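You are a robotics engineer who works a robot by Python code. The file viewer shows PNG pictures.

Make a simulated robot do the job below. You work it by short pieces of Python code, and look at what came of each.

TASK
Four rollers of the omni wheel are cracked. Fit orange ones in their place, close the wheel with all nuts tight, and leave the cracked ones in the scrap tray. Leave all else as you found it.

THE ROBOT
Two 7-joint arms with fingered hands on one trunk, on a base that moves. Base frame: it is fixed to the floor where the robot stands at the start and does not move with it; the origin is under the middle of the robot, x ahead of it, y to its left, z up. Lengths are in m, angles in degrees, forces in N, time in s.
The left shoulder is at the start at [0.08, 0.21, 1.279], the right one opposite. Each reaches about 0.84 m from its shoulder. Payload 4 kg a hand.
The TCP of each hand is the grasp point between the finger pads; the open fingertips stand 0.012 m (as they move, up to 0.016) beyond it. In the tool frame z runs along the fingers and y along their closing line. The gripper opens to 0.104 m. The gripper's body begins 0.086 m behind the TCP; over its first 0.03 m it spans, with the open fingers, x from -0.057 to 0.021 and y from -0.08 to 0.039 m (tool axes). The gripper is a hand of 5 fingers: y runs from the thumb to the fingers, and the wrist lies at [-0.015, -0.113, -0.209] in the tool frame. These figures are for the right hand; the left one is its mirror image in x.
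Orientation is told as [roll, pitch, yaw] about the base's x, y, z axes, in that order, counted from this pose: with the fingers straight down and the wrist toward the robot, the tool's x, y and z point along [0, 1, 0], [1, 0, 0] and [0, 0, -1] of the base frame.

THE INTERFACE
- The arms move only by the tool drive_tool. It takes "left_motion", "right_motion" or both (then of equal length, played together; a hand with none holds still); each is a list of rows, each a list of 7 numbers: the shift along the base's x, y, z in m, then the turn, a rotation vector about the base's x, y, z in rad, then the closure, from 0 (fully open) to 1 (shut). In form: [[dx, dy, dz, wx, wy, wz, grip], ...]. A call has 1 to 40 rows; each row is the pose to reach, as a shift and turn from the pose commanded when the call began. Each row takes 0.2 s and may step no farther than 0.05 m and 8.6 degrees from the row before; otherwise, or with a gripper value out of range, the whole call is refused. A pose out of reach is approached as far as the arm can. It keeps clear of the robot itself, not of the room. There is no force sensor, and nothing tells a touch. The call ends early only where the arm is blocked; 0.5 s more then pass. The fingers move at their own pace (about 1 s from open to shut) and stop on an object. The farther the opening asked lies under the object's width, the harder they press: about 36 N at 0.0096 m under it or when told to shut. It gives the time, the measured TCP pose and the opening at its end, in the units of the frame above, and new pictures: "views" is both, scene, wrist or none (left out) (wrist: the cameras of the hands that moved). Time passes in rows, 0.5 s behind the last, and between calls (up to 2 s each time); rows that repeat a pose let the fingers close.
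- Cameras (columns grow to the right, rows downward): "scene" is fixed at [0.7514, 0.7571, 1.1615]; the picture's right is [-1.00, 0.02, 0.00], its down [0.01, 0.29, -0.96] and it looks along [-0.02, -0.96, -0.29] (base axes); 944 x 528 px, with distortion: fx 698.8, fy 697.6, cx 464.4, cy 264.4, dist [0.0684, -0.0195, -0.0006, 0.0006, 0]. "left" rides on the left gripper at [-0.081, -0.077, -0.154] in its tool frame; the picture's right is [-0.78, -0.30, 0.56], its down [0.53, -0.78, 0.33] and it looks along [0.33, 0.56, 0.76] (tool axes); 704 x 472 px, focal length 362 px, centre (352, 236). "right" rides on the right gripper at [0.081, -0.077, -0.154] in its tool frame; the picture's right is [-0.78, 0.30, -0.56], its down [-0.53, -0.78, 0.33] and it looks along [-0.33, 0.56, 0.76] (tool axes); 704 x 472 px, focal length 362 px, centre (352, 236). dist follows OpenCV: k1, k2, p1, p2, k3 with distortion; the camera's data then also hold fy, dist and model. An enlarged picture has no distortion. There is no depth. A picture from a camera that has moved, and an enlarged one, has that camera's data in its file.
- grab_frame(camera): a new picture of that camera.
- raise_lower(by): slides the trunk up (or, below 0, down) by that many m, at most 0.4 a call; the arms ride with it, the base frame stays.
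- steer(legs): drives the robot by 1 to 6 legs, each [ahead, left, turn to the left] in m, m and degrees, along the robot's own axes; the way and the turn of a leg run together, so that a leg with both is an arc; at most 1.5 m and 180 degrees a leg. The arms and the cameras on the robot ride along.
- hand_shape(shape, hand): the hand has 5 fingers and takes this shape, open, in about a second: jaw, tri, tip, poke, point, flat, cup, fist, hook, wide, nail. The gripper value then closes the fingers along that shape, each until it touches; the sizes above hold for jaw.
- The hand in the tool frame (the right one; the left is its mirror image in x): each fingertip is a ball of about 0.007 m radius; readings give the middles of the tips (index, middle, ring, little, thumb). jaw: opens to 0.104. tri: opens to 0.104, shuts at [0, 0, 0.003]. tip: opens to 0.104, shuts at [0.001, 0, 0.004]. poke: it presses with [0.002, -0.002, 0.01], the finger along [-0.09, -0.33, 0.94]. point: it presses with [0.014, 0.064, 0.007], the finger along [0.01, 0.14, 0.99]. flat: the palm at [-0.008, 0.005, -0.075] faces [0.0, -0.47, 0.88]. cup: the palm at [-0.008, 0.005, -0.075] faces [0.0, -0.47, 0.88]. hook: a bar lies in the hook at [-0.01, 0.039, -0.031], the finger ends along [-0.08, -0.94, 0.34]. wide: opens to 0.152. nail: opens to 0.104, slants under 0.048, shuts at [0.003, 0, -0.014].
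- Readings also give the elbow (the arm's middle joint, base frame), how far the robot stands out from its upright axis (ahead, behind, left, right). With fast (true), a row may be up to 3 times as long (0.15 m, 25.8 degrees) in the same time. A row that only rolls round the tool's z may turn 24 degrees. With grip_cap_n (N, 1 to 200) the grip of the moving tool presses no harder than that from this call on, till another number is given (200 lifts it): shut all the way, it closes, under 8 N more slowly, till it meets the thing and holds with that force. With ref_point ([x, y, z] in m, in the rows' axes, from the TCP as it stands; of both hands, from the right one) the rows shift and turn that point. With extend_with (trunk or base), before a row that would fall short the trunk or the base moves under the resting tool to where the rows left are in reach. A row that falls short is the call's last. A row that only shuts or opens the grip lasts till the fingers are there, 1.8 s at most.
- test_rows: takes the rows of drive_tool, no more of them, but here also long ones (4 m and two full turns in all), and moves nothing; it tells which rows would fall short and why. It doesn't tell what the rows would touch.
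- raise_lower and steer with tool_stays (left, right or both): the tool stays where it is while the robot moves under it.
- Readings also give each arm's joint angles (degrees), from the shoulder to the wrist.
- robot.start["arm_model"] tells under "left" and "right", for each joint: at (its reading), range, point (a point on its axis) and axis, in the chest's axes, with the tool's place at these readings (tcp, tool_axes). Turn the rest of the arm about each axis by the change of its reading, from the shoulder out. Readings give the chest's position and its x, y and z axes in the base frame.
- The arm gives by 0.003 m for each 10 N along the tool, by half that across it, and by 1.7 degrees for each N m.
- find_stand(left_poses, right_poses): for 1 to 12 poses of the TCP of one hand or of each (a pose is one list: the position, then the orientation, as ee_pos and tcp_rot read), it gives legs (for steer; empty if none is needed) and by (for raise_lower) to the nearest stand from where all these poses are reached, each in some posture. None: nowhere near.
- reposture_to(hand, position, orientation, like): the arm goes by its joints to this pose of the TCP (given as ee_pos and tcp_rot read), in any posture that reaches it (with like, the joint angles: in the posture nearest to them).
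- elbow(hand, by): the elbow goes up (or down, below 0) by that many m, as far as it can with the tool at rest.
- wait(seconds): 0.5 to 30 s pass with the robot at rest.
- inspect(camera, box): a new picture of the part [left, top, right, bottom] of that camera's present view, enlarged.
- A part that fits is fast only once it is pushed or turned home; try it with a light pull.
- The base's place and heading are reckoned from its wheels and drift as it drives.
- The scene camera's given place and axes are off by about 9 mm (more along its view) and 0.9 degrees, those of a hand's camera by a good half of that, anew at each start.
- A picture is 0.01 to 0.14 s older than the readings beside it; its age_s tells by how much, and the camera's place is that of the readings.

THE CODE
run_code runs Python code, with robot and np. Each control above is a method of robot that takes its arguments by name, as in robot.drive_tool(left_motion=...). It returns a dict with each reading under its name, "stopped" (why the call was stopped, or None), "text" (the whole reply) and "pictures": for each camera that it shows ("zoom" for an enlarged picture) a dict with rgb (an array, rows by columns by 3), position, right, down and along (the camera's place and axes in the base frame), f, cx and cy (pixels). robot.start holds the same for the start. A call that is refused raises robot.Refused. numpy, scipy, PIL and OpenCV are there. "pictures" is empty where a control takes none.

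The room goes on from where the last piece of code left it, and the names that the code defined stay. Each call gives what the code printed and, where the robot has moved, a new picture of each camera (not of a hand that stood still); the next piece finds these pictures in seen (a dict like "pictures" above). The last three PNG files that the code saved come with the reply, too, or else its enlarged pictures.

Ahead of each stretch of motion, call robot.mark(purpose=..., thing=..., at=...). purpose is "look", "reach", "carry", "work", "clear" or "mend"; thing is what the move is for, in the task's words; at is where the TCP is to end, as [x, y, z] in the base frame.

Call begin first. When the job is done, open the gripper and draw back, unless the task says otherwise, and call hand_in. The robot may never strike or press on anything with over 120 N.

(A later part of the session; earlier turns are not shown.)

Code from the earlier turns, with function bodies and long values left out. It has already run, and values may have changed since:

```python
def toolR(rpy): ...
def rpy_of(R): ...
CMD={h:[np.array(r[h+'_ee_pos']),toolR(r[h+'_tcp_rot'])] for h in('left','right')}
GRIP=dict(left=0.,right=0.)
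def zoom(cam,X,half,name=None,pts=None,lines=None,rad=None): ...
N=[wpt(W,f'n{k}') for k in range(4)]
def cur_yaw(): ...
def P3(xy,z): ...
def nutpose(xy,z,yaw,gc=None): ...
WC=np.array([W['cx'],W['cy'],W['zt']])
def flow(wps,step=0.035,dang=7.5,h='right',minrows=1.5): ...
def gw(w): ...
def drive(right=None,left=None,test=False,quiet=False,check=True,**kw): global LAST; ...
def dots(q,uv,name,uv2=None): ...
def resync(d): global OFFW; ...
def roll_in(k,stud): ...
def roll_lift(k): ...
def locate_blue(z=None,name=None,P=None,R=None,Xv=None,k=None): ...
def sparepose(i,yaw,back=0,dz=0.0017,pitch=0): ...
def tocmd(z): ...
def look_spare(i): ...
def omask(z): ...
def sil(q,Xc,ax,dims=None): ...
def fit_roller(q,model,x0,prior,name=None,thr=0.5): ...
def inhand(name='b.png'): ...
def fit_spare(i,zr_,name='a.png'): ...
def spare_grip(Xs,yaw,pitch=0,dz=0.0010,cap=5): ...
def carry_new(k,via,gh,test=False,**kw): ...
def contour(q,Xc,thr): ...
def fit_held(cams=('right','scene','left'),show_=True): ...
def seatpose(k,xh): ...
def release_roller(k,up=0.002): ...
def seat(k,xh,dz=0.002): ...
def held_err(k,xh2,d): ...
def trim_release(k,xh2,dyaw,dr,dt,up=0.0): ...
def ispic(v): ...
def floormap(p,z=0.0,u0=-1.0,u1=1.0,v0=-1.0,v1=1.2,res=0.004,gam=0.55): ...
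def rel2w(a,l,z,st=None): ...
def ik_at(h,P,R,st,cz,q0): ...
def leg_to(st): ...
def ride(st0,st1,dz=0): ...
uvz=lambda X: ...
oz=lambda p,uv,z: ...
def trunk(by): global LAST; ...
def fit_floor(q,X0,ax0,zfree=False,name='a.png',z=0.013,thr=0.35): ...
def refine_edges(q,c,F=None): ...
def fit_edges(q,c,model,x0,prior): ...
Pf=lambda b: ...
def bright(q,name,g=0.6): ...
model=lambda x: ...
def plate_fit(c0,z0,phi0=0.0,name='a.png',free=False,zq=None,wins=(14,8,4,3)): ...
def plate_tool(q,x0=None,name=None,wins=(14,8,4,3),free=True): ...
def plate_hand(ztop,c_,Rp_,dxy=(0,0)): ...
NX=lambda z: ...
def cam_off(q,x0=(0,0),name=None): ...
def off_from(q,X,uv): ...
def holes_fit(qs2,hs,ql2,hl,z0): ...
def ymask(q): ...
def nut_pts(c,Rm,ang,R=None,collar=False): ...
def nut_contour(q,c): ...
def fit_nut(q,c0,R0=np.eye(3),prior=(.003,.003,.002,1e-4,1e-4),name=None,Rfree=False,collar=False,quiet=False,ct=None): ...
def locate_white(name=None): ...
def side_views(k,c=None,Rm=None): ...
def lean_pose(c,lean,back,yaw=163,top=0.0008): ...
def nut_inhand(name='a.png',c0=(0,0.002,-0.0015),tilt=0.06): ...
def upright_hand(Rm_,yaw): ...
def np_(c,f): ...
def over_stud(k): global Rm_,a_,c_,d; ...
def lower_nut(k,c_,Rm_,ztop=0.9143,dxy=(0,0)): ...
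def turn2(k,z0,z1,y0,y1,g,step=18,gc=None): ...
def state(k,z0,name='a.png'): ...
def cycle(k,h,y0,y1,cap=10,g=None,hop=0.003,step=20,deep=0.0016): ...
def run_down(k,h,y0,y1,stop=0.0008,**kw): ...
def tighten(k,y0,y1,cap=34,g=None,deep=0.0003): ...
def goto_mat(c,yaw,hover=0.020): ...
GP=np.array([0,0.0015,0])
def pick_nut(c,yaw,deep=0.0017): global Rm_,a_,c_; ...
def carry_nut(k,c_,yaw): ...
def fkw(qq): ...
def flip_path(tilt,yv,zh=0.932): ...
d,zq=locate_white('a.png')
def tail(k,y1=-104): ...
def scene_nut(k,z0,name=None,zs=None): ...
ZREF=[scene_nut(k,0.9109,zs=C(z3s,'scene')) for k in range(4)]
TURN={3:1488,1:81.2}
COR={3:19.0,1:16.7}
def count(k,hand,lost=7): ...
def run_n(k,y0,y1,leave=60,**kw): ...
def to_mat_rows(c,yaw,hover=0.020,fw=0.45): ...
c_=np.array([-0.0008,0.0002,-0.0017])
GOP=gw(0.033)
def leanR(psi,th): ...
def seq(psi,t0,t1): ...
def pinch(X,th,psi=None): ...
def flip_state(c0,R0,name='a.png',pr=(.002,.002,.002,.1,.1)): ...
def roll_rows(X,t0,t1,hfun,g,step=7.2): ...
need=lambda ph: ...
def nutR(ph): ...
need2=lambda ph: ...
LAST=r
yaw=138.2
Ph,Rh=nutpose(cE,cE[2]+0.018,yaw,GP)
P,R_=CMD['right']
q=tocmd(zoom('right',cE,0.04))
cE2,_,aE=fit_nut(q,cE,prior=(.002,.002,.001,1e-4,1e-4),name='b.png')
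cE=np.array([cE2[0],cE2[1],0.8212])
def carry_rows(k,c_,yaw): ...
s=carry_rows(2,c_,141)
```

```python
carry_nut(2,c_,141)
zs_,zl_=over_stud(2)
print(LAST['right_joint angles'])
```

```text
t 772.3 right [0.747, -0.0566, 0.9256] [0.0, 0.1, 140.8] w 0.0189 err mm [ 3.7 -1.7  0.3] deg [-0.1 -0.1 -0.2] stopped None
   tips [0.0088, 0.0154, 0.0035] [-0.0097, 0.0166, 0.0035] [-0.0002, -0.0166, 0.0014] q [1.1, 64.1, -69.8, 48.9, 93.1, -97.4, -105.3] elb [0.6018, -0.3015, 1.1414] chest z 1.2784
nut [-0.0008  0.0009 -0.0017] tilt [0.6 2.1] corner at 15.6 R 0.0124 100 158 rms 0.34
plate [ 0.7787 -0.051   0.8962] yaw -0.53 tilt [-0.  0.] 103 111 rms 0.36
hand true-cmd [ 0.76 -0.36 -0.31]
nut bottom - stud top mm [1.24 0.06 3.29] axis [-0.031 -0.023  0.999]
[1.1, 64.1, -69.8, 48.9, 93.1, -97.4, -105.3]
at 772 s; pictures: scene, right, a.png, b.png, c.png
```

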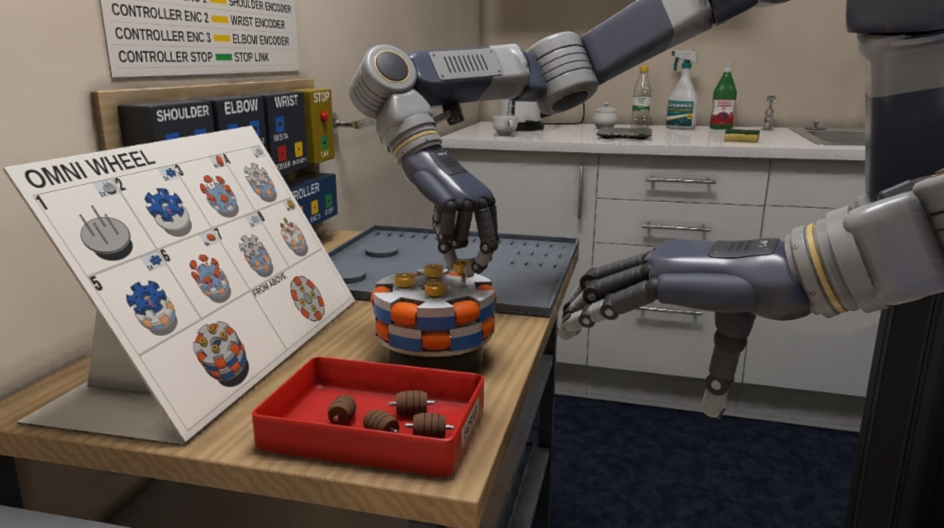

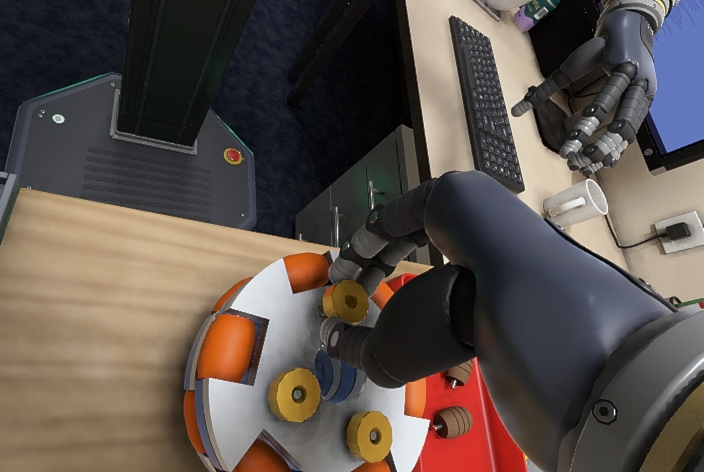

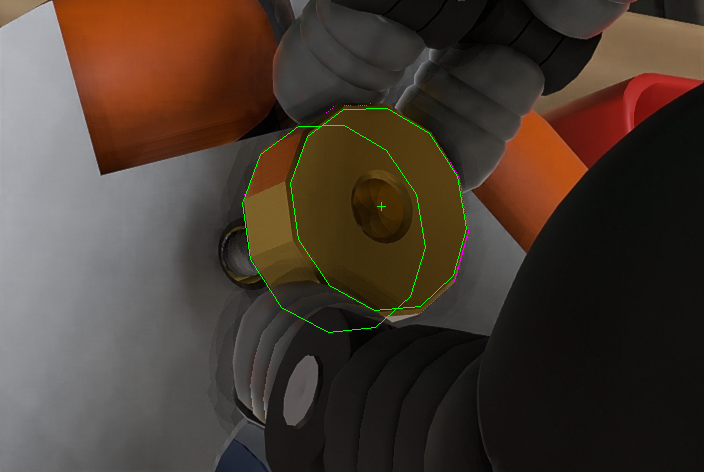

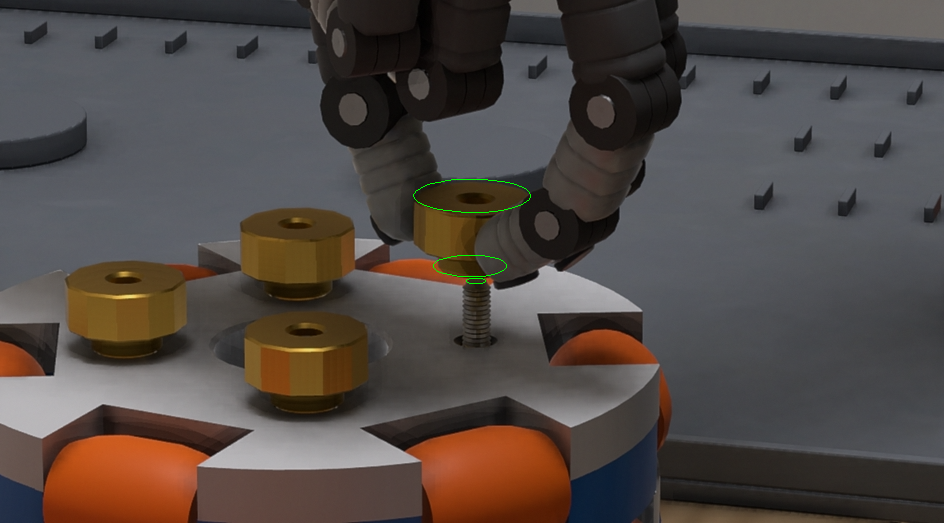

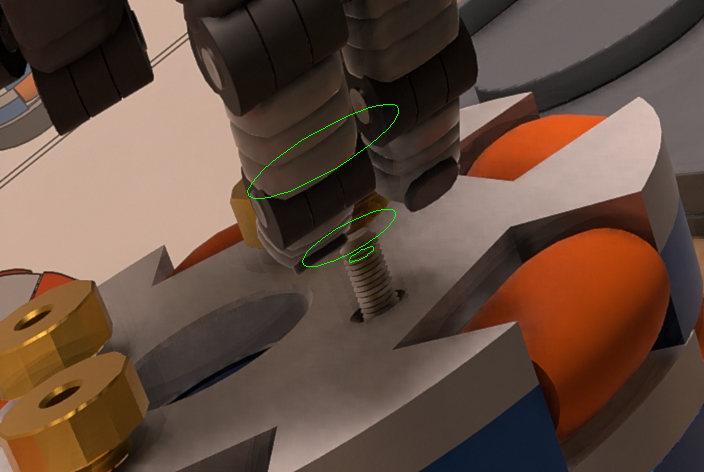

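```python
resync(d)
c_=np.array([-0.0008,0.0009,-0.0019])
robot.mark(purpose='carry',thing='nut',at=[float(N[2][0]),float(N[2][1]),0.913])
lower_nut(2,c_,np.diag([1.,-1,-1]),ztop=0.9146)
a,h=state(2,0.915)
```

```text
t 773.8 right [0.7452, -0.0546, 0.9134] [-0.1, 0.1, 140.8] w 0.019 err mm [1.9 0.3 0.7] deg [ 0.  -0.1 -0.2] stopped None
   tips [0.0078, 0.0149, 0.0043] [-0.0091, 0.0159, 0.0033] [-0.0002, -0.0166, 0.0014] q [0.8, 63.0, -70.0, 48.1, 92.3, -96.5, -106.3] elb [0.6016, -0.2957, 1.1353] chest z 1.2785
nut in tool [-0.7 -0.1 -3.1] corner(base) 6.0 | scene: over tight 3.86 mm corner 3.1
at 774 s; pictures: scene, right, a.png, b.png
```

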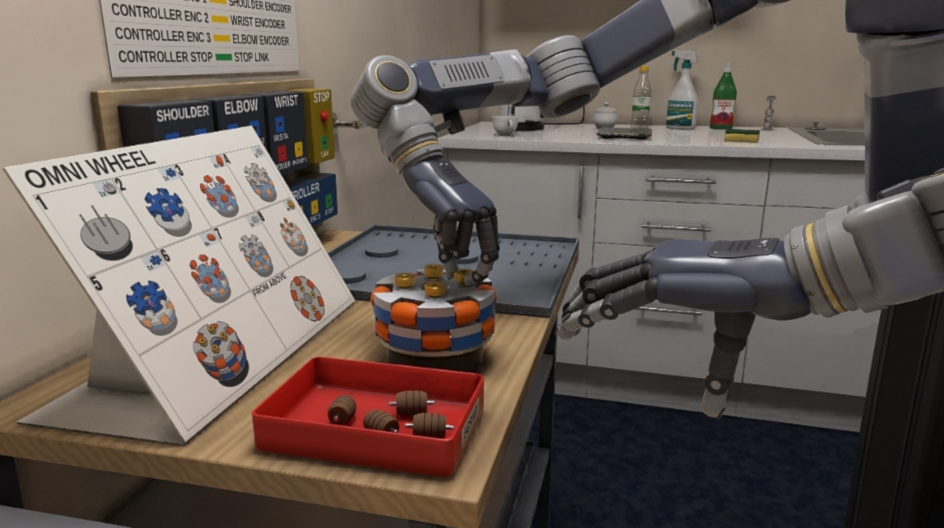

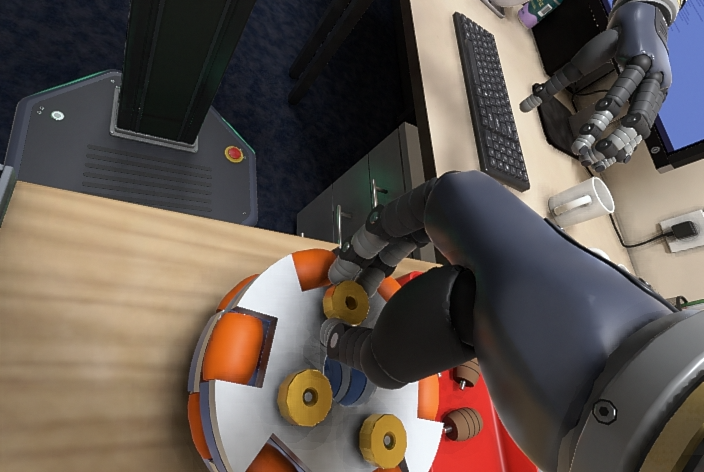

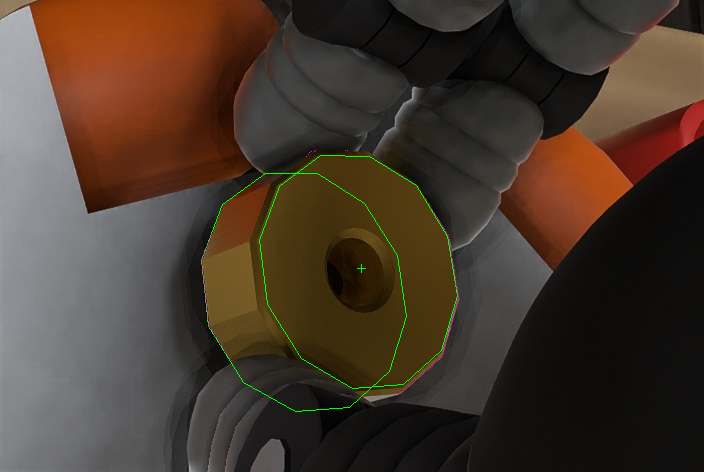

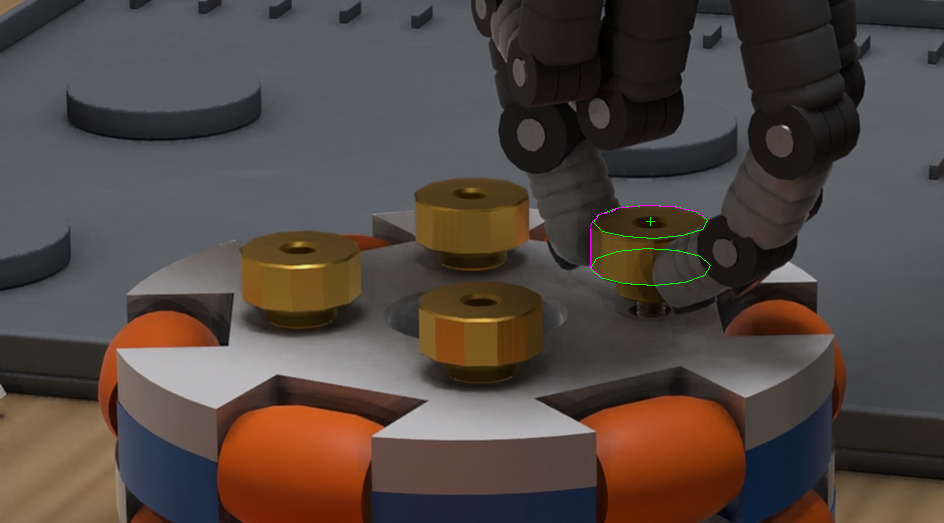

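```python
TURN[2]=0;COR[2]=a
z=CMD['right'][0][2]
robot.mark(purpose='work',thing='nut',at=[float(N[2][0]),float(N[2][1]),float(z)])
drive(right=turn2(2,z,z-0.0006,141,-104,GRIP['right'],19))
count(2,245)
```

```text
t 777.9 right [0.7456, -0.0522, 0.913] [0.4, -0.1, -104.1] w 0.02 err mm [2.2 0.3 0.9] deg [-0.2 -0.4 -0.1] stopped None
   tips [0.0085, 0.0156, 0.0045] [-0.0091, 0.0159, 0.0033] [0.001, -0.0163, 0.0018] q [-60.5, 51.8, 37.1, 50.0, -60.6, -115.1, 118.6] elb [0.4757, -0.0447, 1.0814] chest z 1.2794
nut in tool [ 0.2  2.  -1.6] corner(base) 1.1 | scene: over tight 3.21 mm corner 28.8
   nut 2 turned 244.9 of 245, total 245, expected over tight 3.33, seen 3.21
at 778 s; pictures: scene, right, a.png, b.png
```

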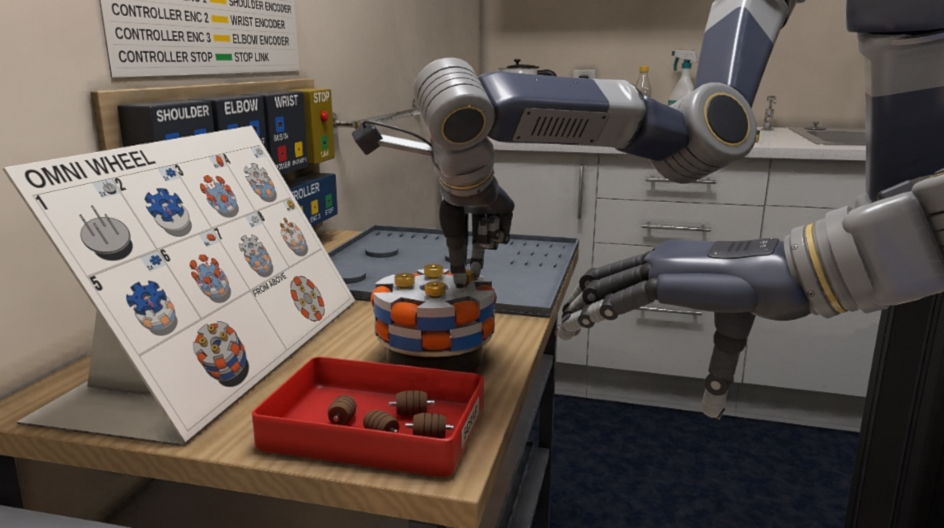

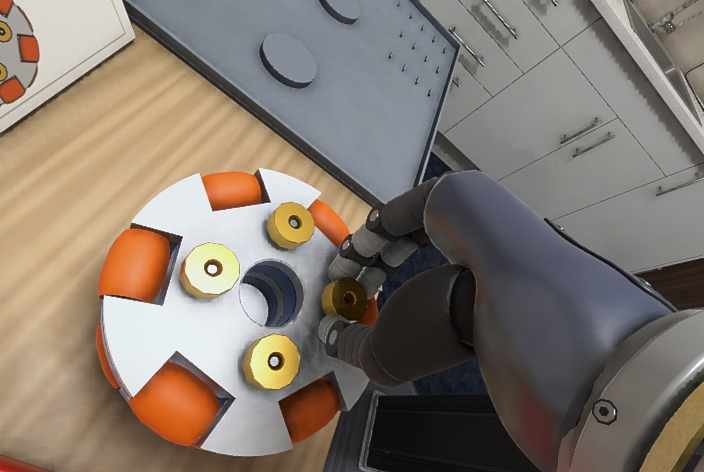

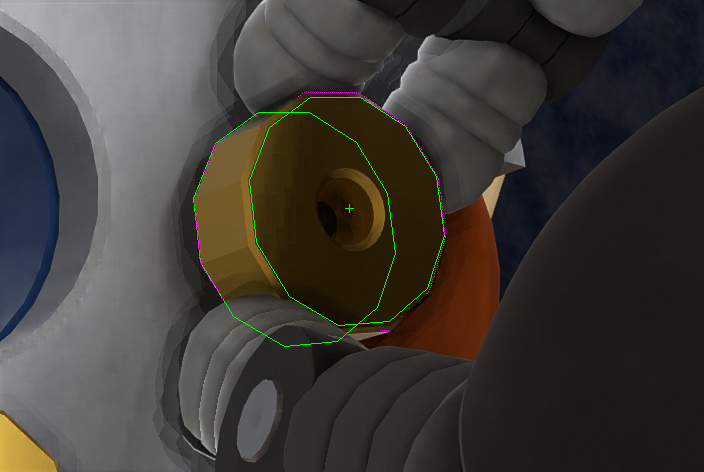

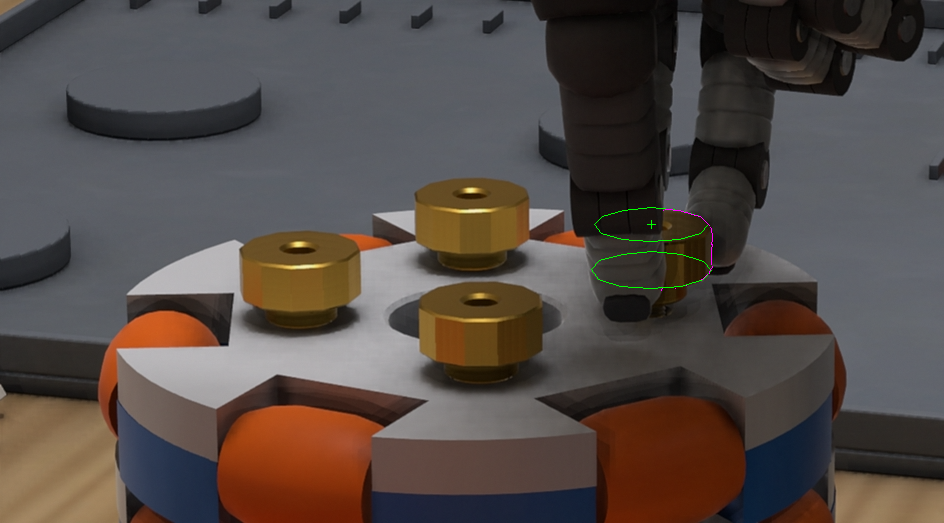

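```python
run_n(2,143,-104,leave=20,hop=0.0038)
print(TURN,COR)
```

```text
t 786.1 right [0.7453, -0.0518, 0.9135] [0.0, -0.2, -104.1] w 0.02 err mm [1.9 0.7 1. ] deg [-0.2  0.  -0.1] stopped None
   tips [0.0085, 0.0156, 0.0045] [-0.0091, 0.0159, 0.0033] [0.001, -0.0163, 0.0018] q [-60.2, 51.9, 36.5, 49.8, -60.2, -115.6, 118.5] elb [0.4783, -0.0488, 1.0807] chest z 1.2778
nut in tool [ 0.6  2.4 -0.3] corner(base) 0.8 | scene: over tight 2.55 mm corner 29.1
   nut 2 turned 240.3 of 247, total 485, expected over tight 2.66, seen 2.55
t 794.5 right [0.7454, -0.0526, 0.9126] [0.1, -0.3, -104.1] w 0.0202 err mm [ 2.  -0.1  0.7] deg [-0.3 -0.  -0.1] stopped None
   tips [0.0085, 0.0156, 0.0045] [-0.0089, 0.0147, 0.0033] [0.0003, -0.017, 0.0019] q [-60.3, 51.7, 36.6, 50.0, -60.4, -115.4, 118.4] elb [0.4777, -0.0482, 1.0801] chest z 1.2769
nut in tool [ 0.1  1.7 -0.2] corner(base) 27.7 | scene: over tight 1.84 mm corner 28.1
   nut 2 turned 243.1 of 247, total 728, expected over tight 1.99, seen 1.84
t 802.9 right [0.7449, -0.0531, 0.911] [-0.1, -0.1, -104.1] w 0.0189 err mm [ 1.5 -0.6 -0.2] deg [-0.1  0.1 -0.1] stopped None
   tips [0.0085, 0.0156, 0.0045] [-0.0094, 0.0167, 0.0042] [0.0012, -0.0163, 0.0024] q [-60.2, 51.7, 36.2, 49.8, -59.8, -115.6, 118.7] elb [0.4777, -0.0482, 1.0801] chest z 1.2774
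nut in tool [ 0.7  2.3 -0.3] corner(base) 25.3 | scene: over tight 1.15 mm corner 27.4
   nut 2 turned 242.4 of 247, total 971, expected over tight 1.31, seen 1.15
t 811.1 right [0.7454, -0.0515, 0.9107] [0.0, 0.0, -104.2] w 0.018 err mm [2.  1.  0.2] deg [ 0.   0.  -0.2] stopped None
   tips [0.0075, 0.0168, 0.0041] [-0.0094, 0.0167, 0.0042] [0.0002, -0.0153, 0.0026] q [-60.0, 51.6, 36.0, 49.7, -59.5, -115.4, 119.0] elb [0.4785, -0.0487, 1.0805] chest z 1.2782
nut in tool [ 0.3  2.3 -0.4] corner(base) 24.8 | scene: over tight 0.49 mm corner 26.2
   nut 2 turned 240.5 of 247, total 1211, expected over tight 0.64, seen 0.49
{3: 1488, 1: np.float64(1492.4184821052395), 0: np.float64(1523.9458325203404), 2: np.float64(1211.1857200494392)} {3: 19.0, 1: np.float64(15.48151789476061), 0: np.float64(23.957502331295693), 2: np.float64(24.808314782251372)}
at 811 s; pictures: scene, a.png, b.png
```

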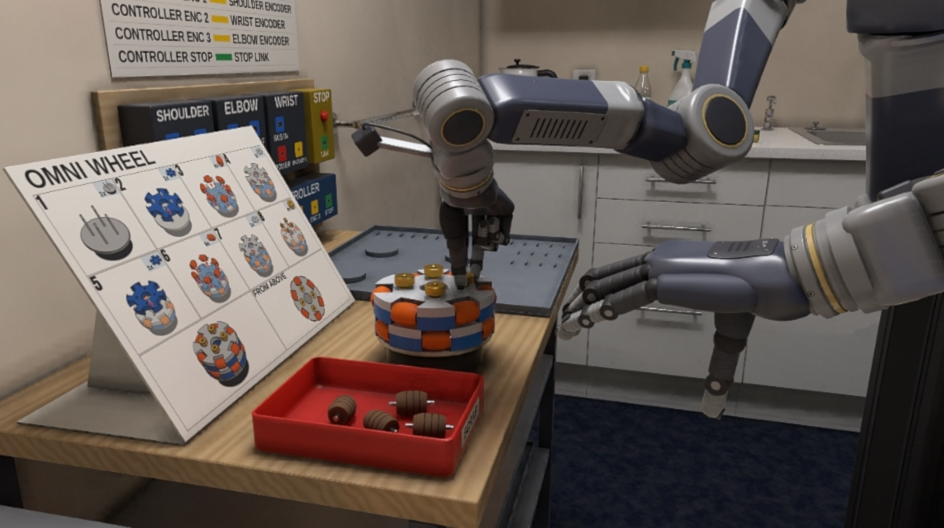

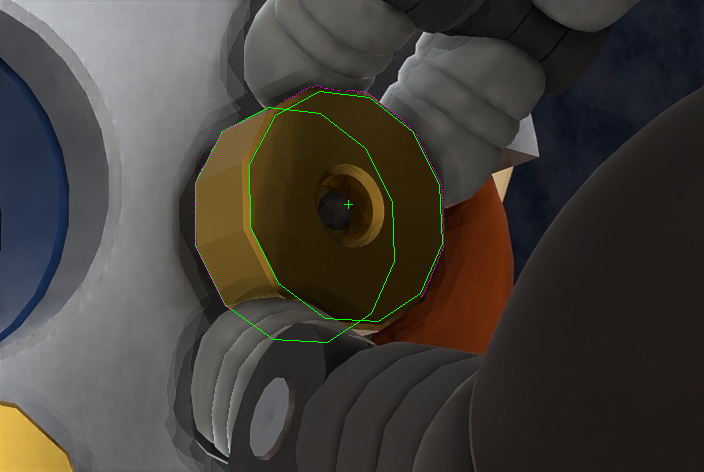

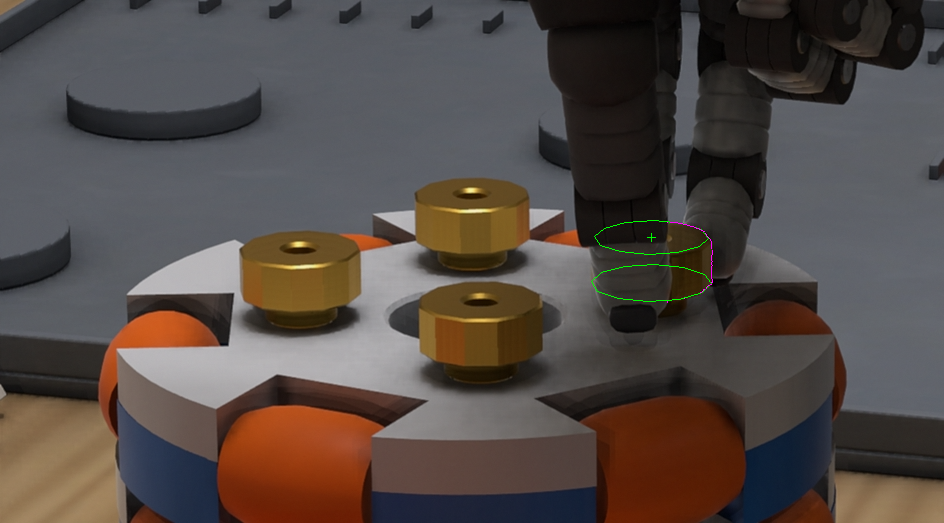

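```python
h0=(1443-TURN[2])/360e3
cycle(2,h0,100,-104,deep=0.0008,hop=0.0038)
count(2,204)
```

```text
t 818.4 right [0.7463, -0.054, 0.9105] [0.1, 0.0, -104.3] w 0.0194 err mm [ 2.9 -1.5  0.5] deg [-0.  -0.1 -0.3] stopped None
   tips [0.009, 0.0161, 0.0038] [-0.0094, 0.0167, 0.0042] [0.0017, -0.0163, 0.0019] q [-61.7, 52.6, 40.8, 49.7, -63.6, -113.7, 118.1] elb [0.4734, -0.0389, 1.0837] chest z 1.2783
nut in tool [-0.4  1.9 -0.2] corner(base) 2.3 | scene: over tight -0.05 mm corner 28.8
   nut 2 turned 202.5 of 204, total 1414, expected over tight 0.08, seen -0.05
at 818 s; pictures: scene, a.png, b.png
```

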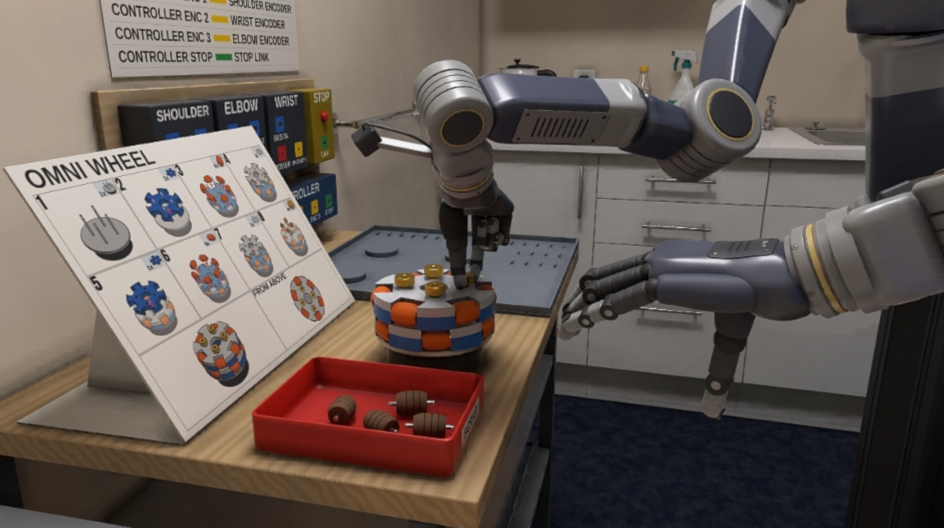

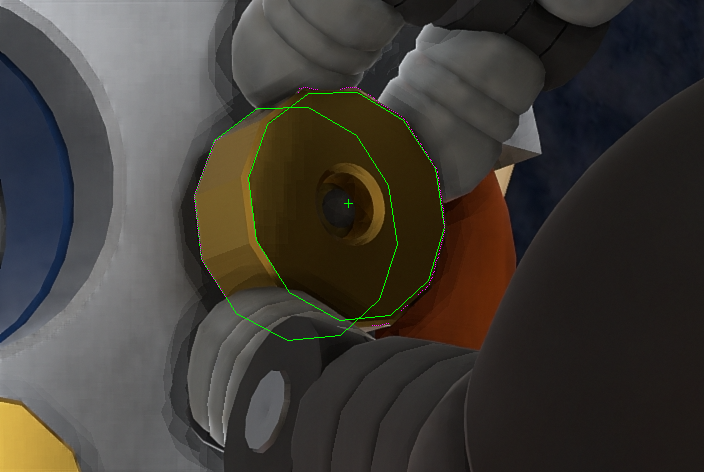

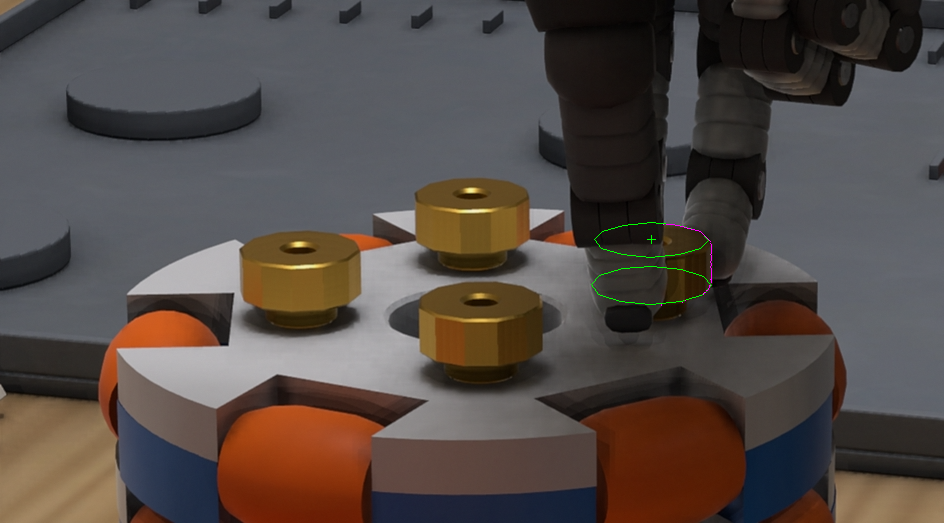

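```python
cycle(2,0.00008,17,-97,cap=34,g=gw(0.009),deep=0.0,step=14,hop=0.0035)
count(2,114,lost=12)
```

```text
t 824.3 right [0.7444, -0.0525, 0.911] [0.0, -0.2, -97.1] w 0.0149 err mm [ 1.2 -0.1  0.3] deg [-0.2  0.  -0.1] stopped None
   tips [0.0105, 0.0145, 0.0039] [-0.0074, 0.0147, 0.0042] [-0.004, -0.0135, 0.0004] q [-64.2, 50.5, 40.8, 53.7, -65.0, -111.6, 110.9] elb [0.4608, -0.0418, 1.0774] chest z 1.2781
nut in tool [1.2 2.3 0.7] corner(base) 6.8 | scene: over tight -0.14 mm corner 3.6
   nut 2 turned 115.4 of 114, total 1529, expected over tight -0.24, seen -0.14
at 824 s; pictures: scene, right, a.png, b.png
```

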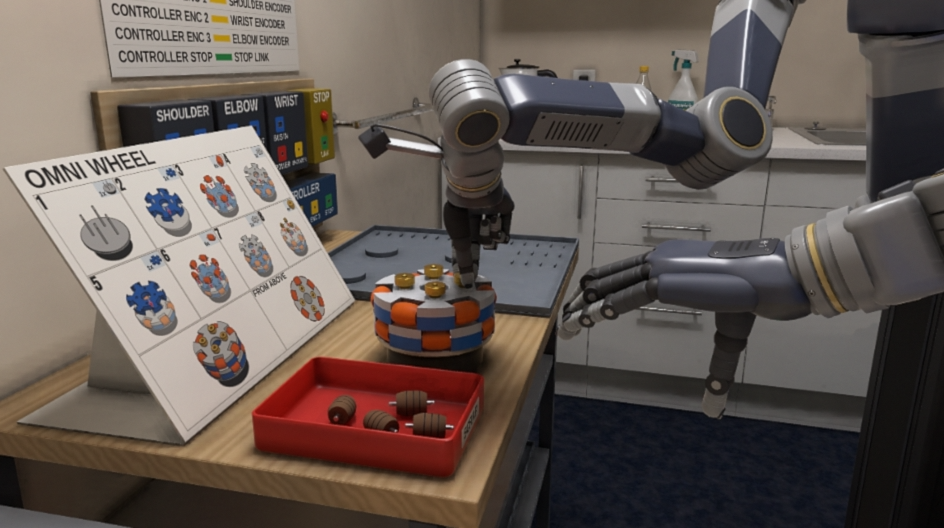

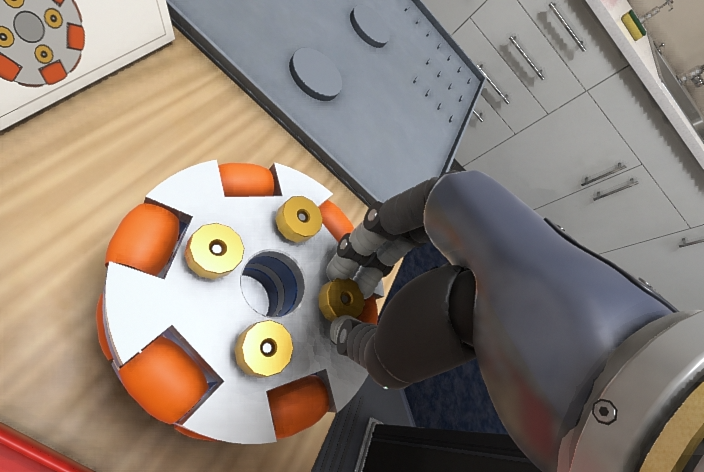

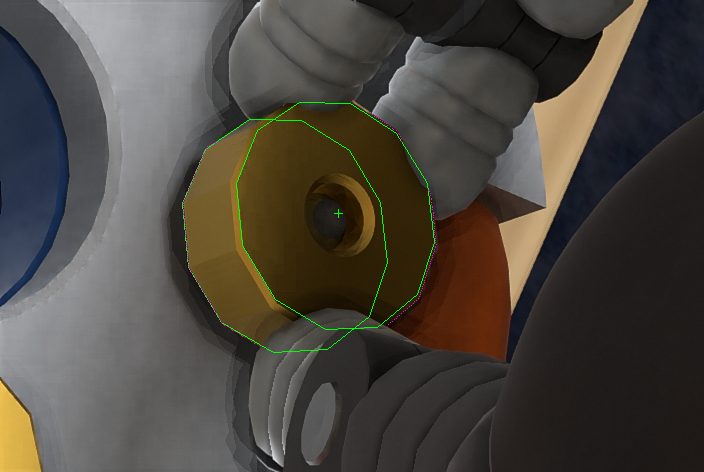

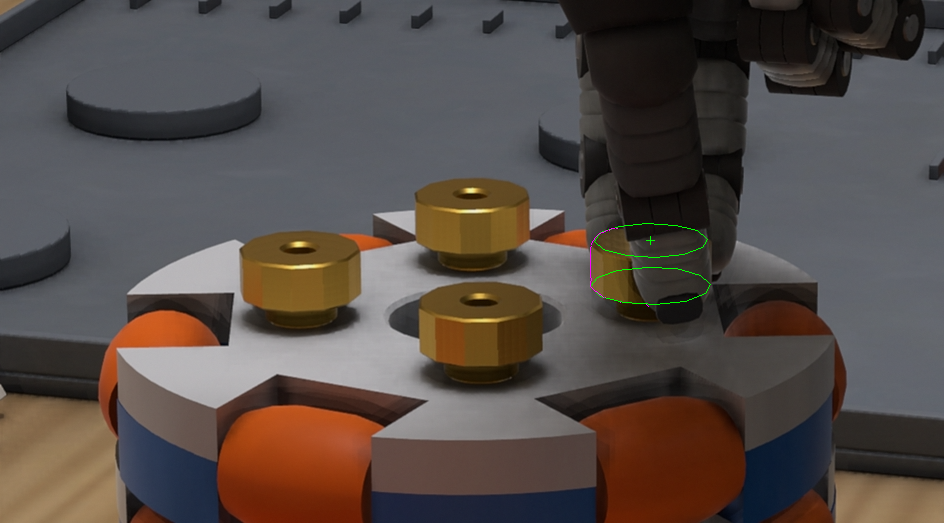

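```python
P,R_=CMD['right']
Pe=np.array([0.63,-0.17,1.0])
s=[(P,R_,GOP),(P+[0,0,0.012],R_,GOP)]
CM0=[CMD['right'][0].copy(),CMD['right'][1].copy()];G0=GRIP['right']
CMD['right']=[P+[0,0,0.012],R_];GRIP['right']=GOP
s+=flow([(P+[-0.008,-0.008,0.04],[0,0,-90],0.5),(Pe,[0,0,-40],0.0)],step=0.035,dang=6.8)
CMD['right']=CM0;GRIP['right']=G0
drive(right=s,test=True)
robot.mark(purpose='clear',thing='nut',at=list(map(float,Pe)))
drive(right=s)
zs=zoom('scene',P3(WC[:2],0.90),0.085) if False else None
for k in range(4):
    z_,a_k=scene_nut(k,0.9109,'n%d.png'%k)
    print(k,'over original tight mm %.2f'%((z_-ZREF[k][0])*1000),'corner %.1f'%a_k)
```

```text
every row is in reach
right fingertips at the last pose, as now bent (base frame): [[0.65, -0.172, 0.996], [0.638, -0.186, 0.996], [0.612, -0.186, 1.066], [0.603, -0.194, 1.071], [0.618, -0.164, 0.999]]
t 828.3 right [0.6317, -0.1703, 1.0] [0.0, 0.1, -39.7] w 0.0983 err mm [ 1.7 -0.3  0. ] deg [0.1 0.1 0.3] stopped None
   tips [0.0086, 0.0591, 0.0023] [-0.0078, 0.0592, 0.0041] [-0.0005, -0.0603, 0.0014] q [-100.0, 20.2, 65.3, 126.6, -52.7, -104.2, 34.6] elb [0.3287, -0.133, 0.9961] chest z 1.2784
0 over original tight mm -0.07 corner 21.2
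1 over original tight mm -0.18 corner 20.0
2 over original tight mm -0.24 corner 3.6
3 over original tight mm -0.11 corner 19.4
at 828 s; pictures: scene, right, n1.png, n2.png, n3.png
```

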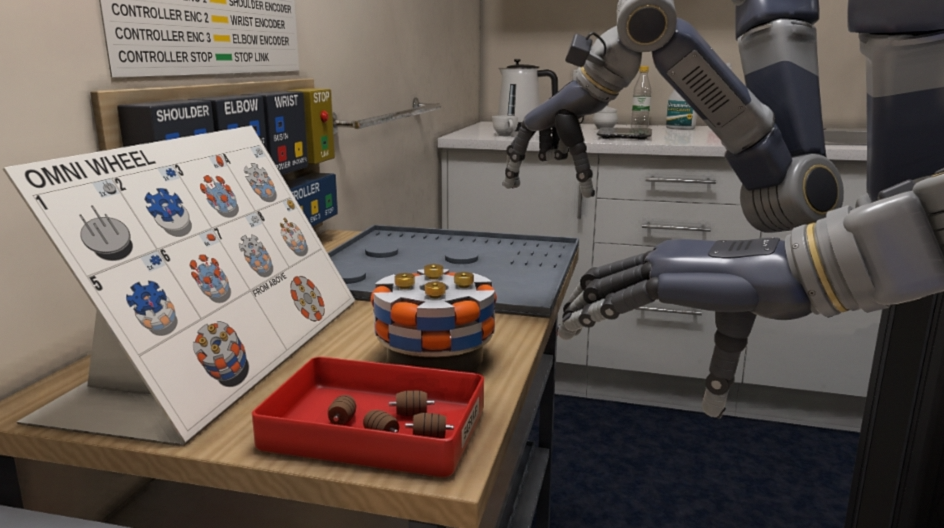

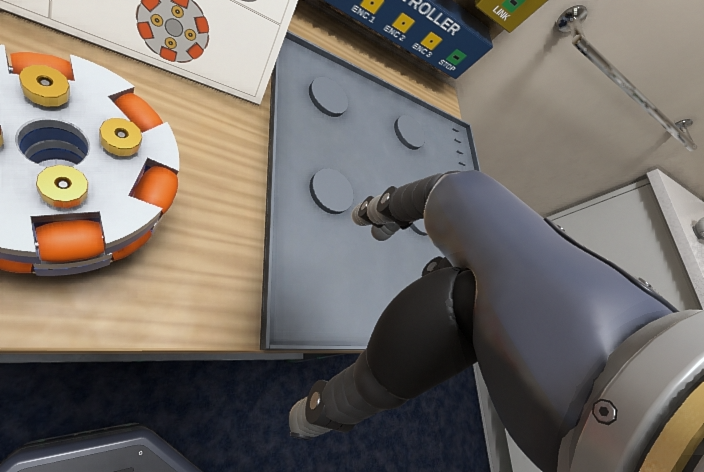

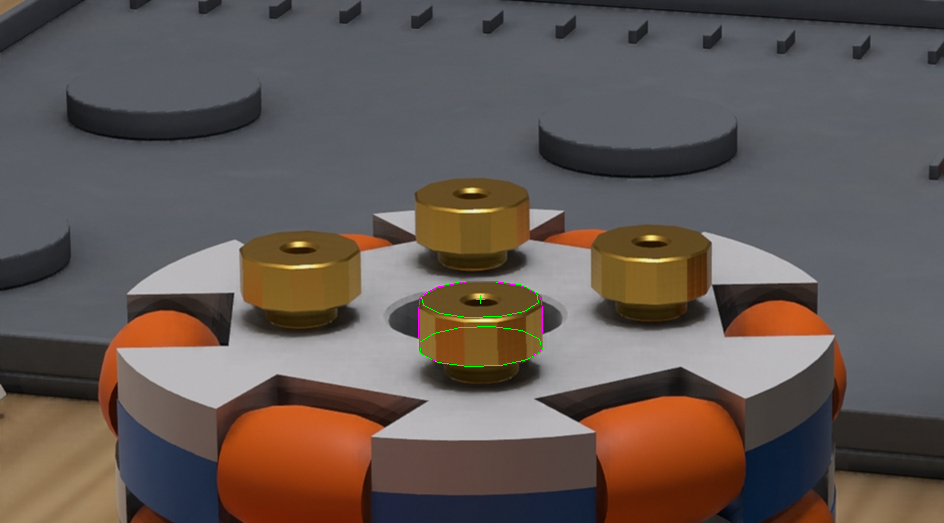

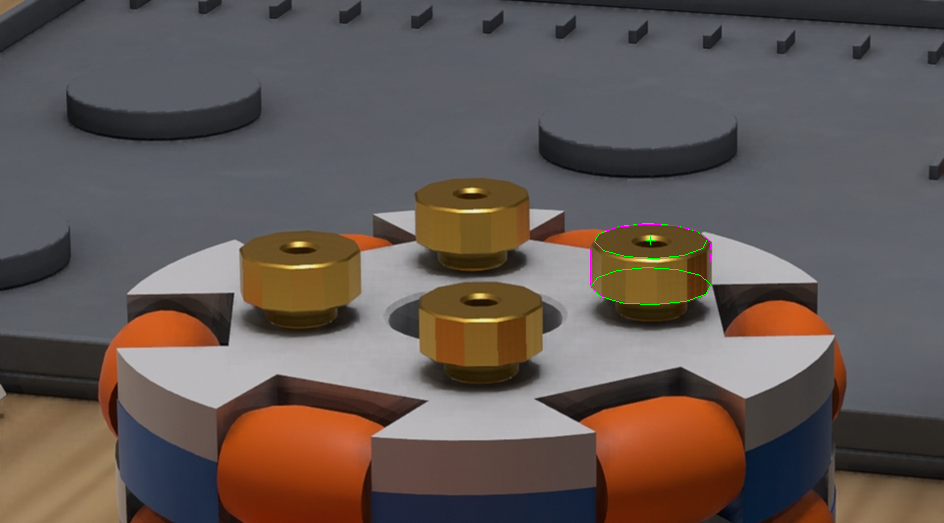

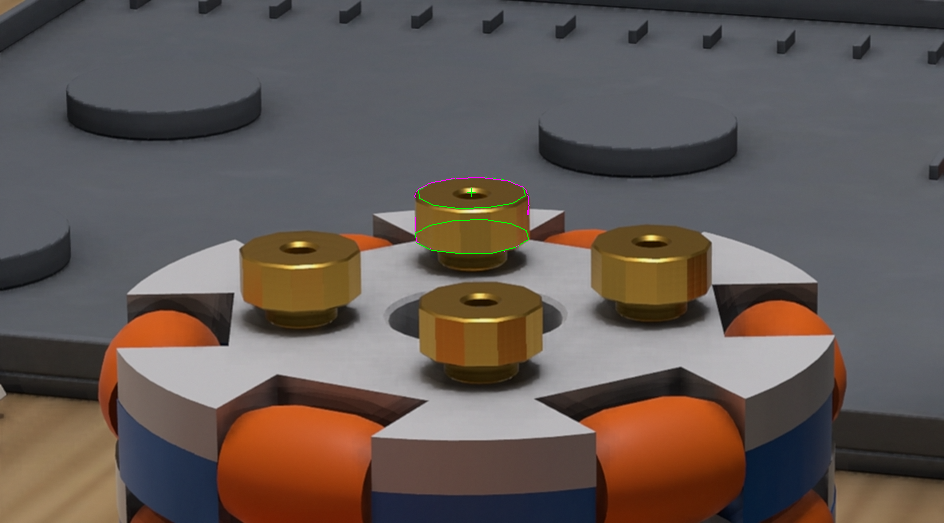

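```python
from PIL import Image
z1=zoom('scene',P3(WC[:2],0.865),0.10)
z2=zoom('left',P3(WC[:2],0.865),0.11)
z3=robot.inspect(camera='scene',box=[230,330,510,487])['pictures']['zoom']
Image.fromarray(np.asarray(z1['rgb']).astype(np.uint8)).save('a.png')
a_=Image.fromarray(np.asarray(z2['rgb']).astype(np.uint8));b_=Image.fromarray(np.asarray(z3['rgb']).astype(np.uint8)).resize((704,394))
W_=Image.new('RGB',(704,a_.size[1]+394));W_.paste(a_,(0,0));W_.paste(b_,(0,a_.size[1]));W_.save('b.png')
s0=np.asarray(robot.start['pictures']['scene']['rgb']).astype(np.uint8);s1=np.asarray(robot.grab_frame(camera='scene')['pictures']['scene']['rgb']).astype(np.uint8)
Image.fromarray(np.vstack([s0,s1])).save('c.png')
```

```text
at 828 s; pictures: a.png, b.png, c.png
```

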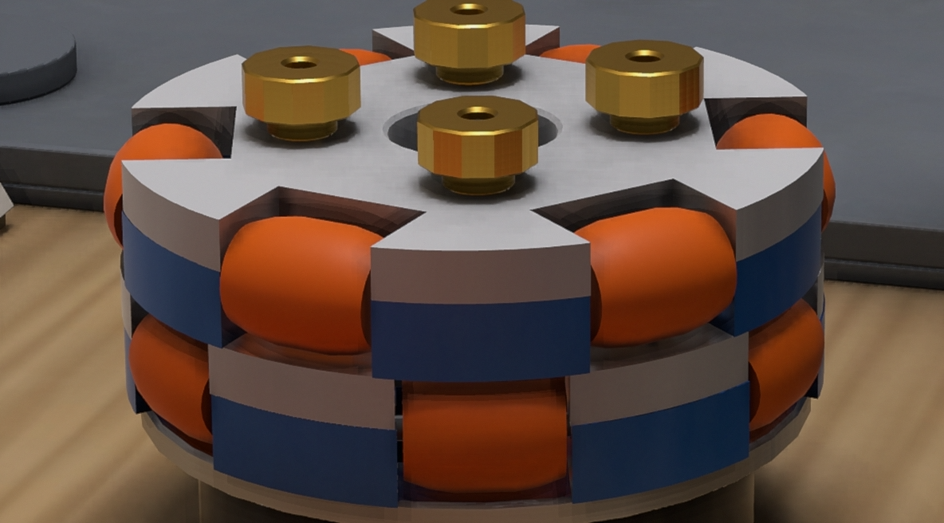

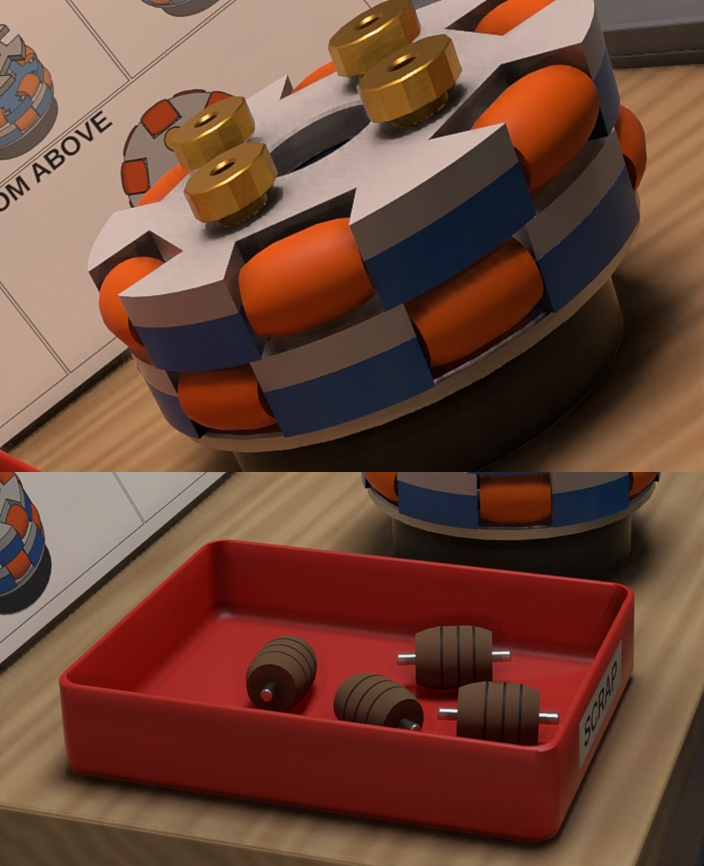

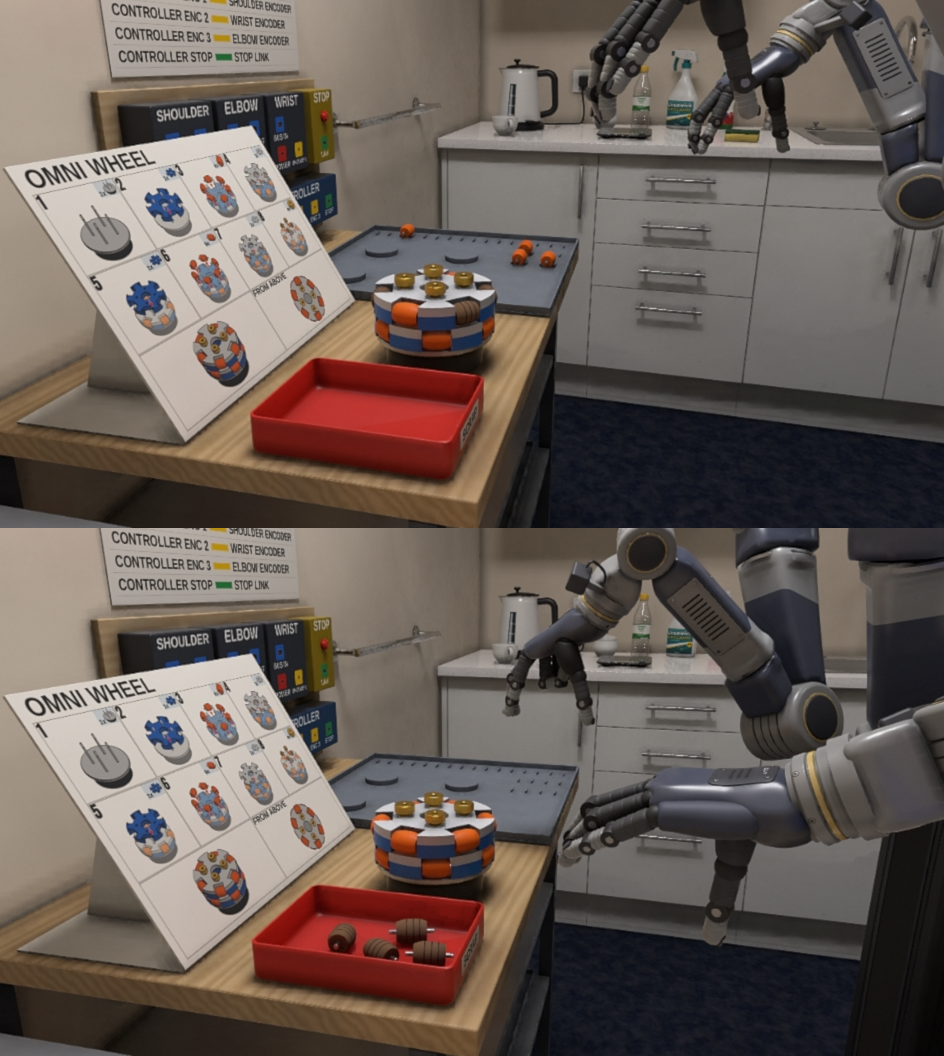

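Request:
hand_in()

```text
Handed in.
```

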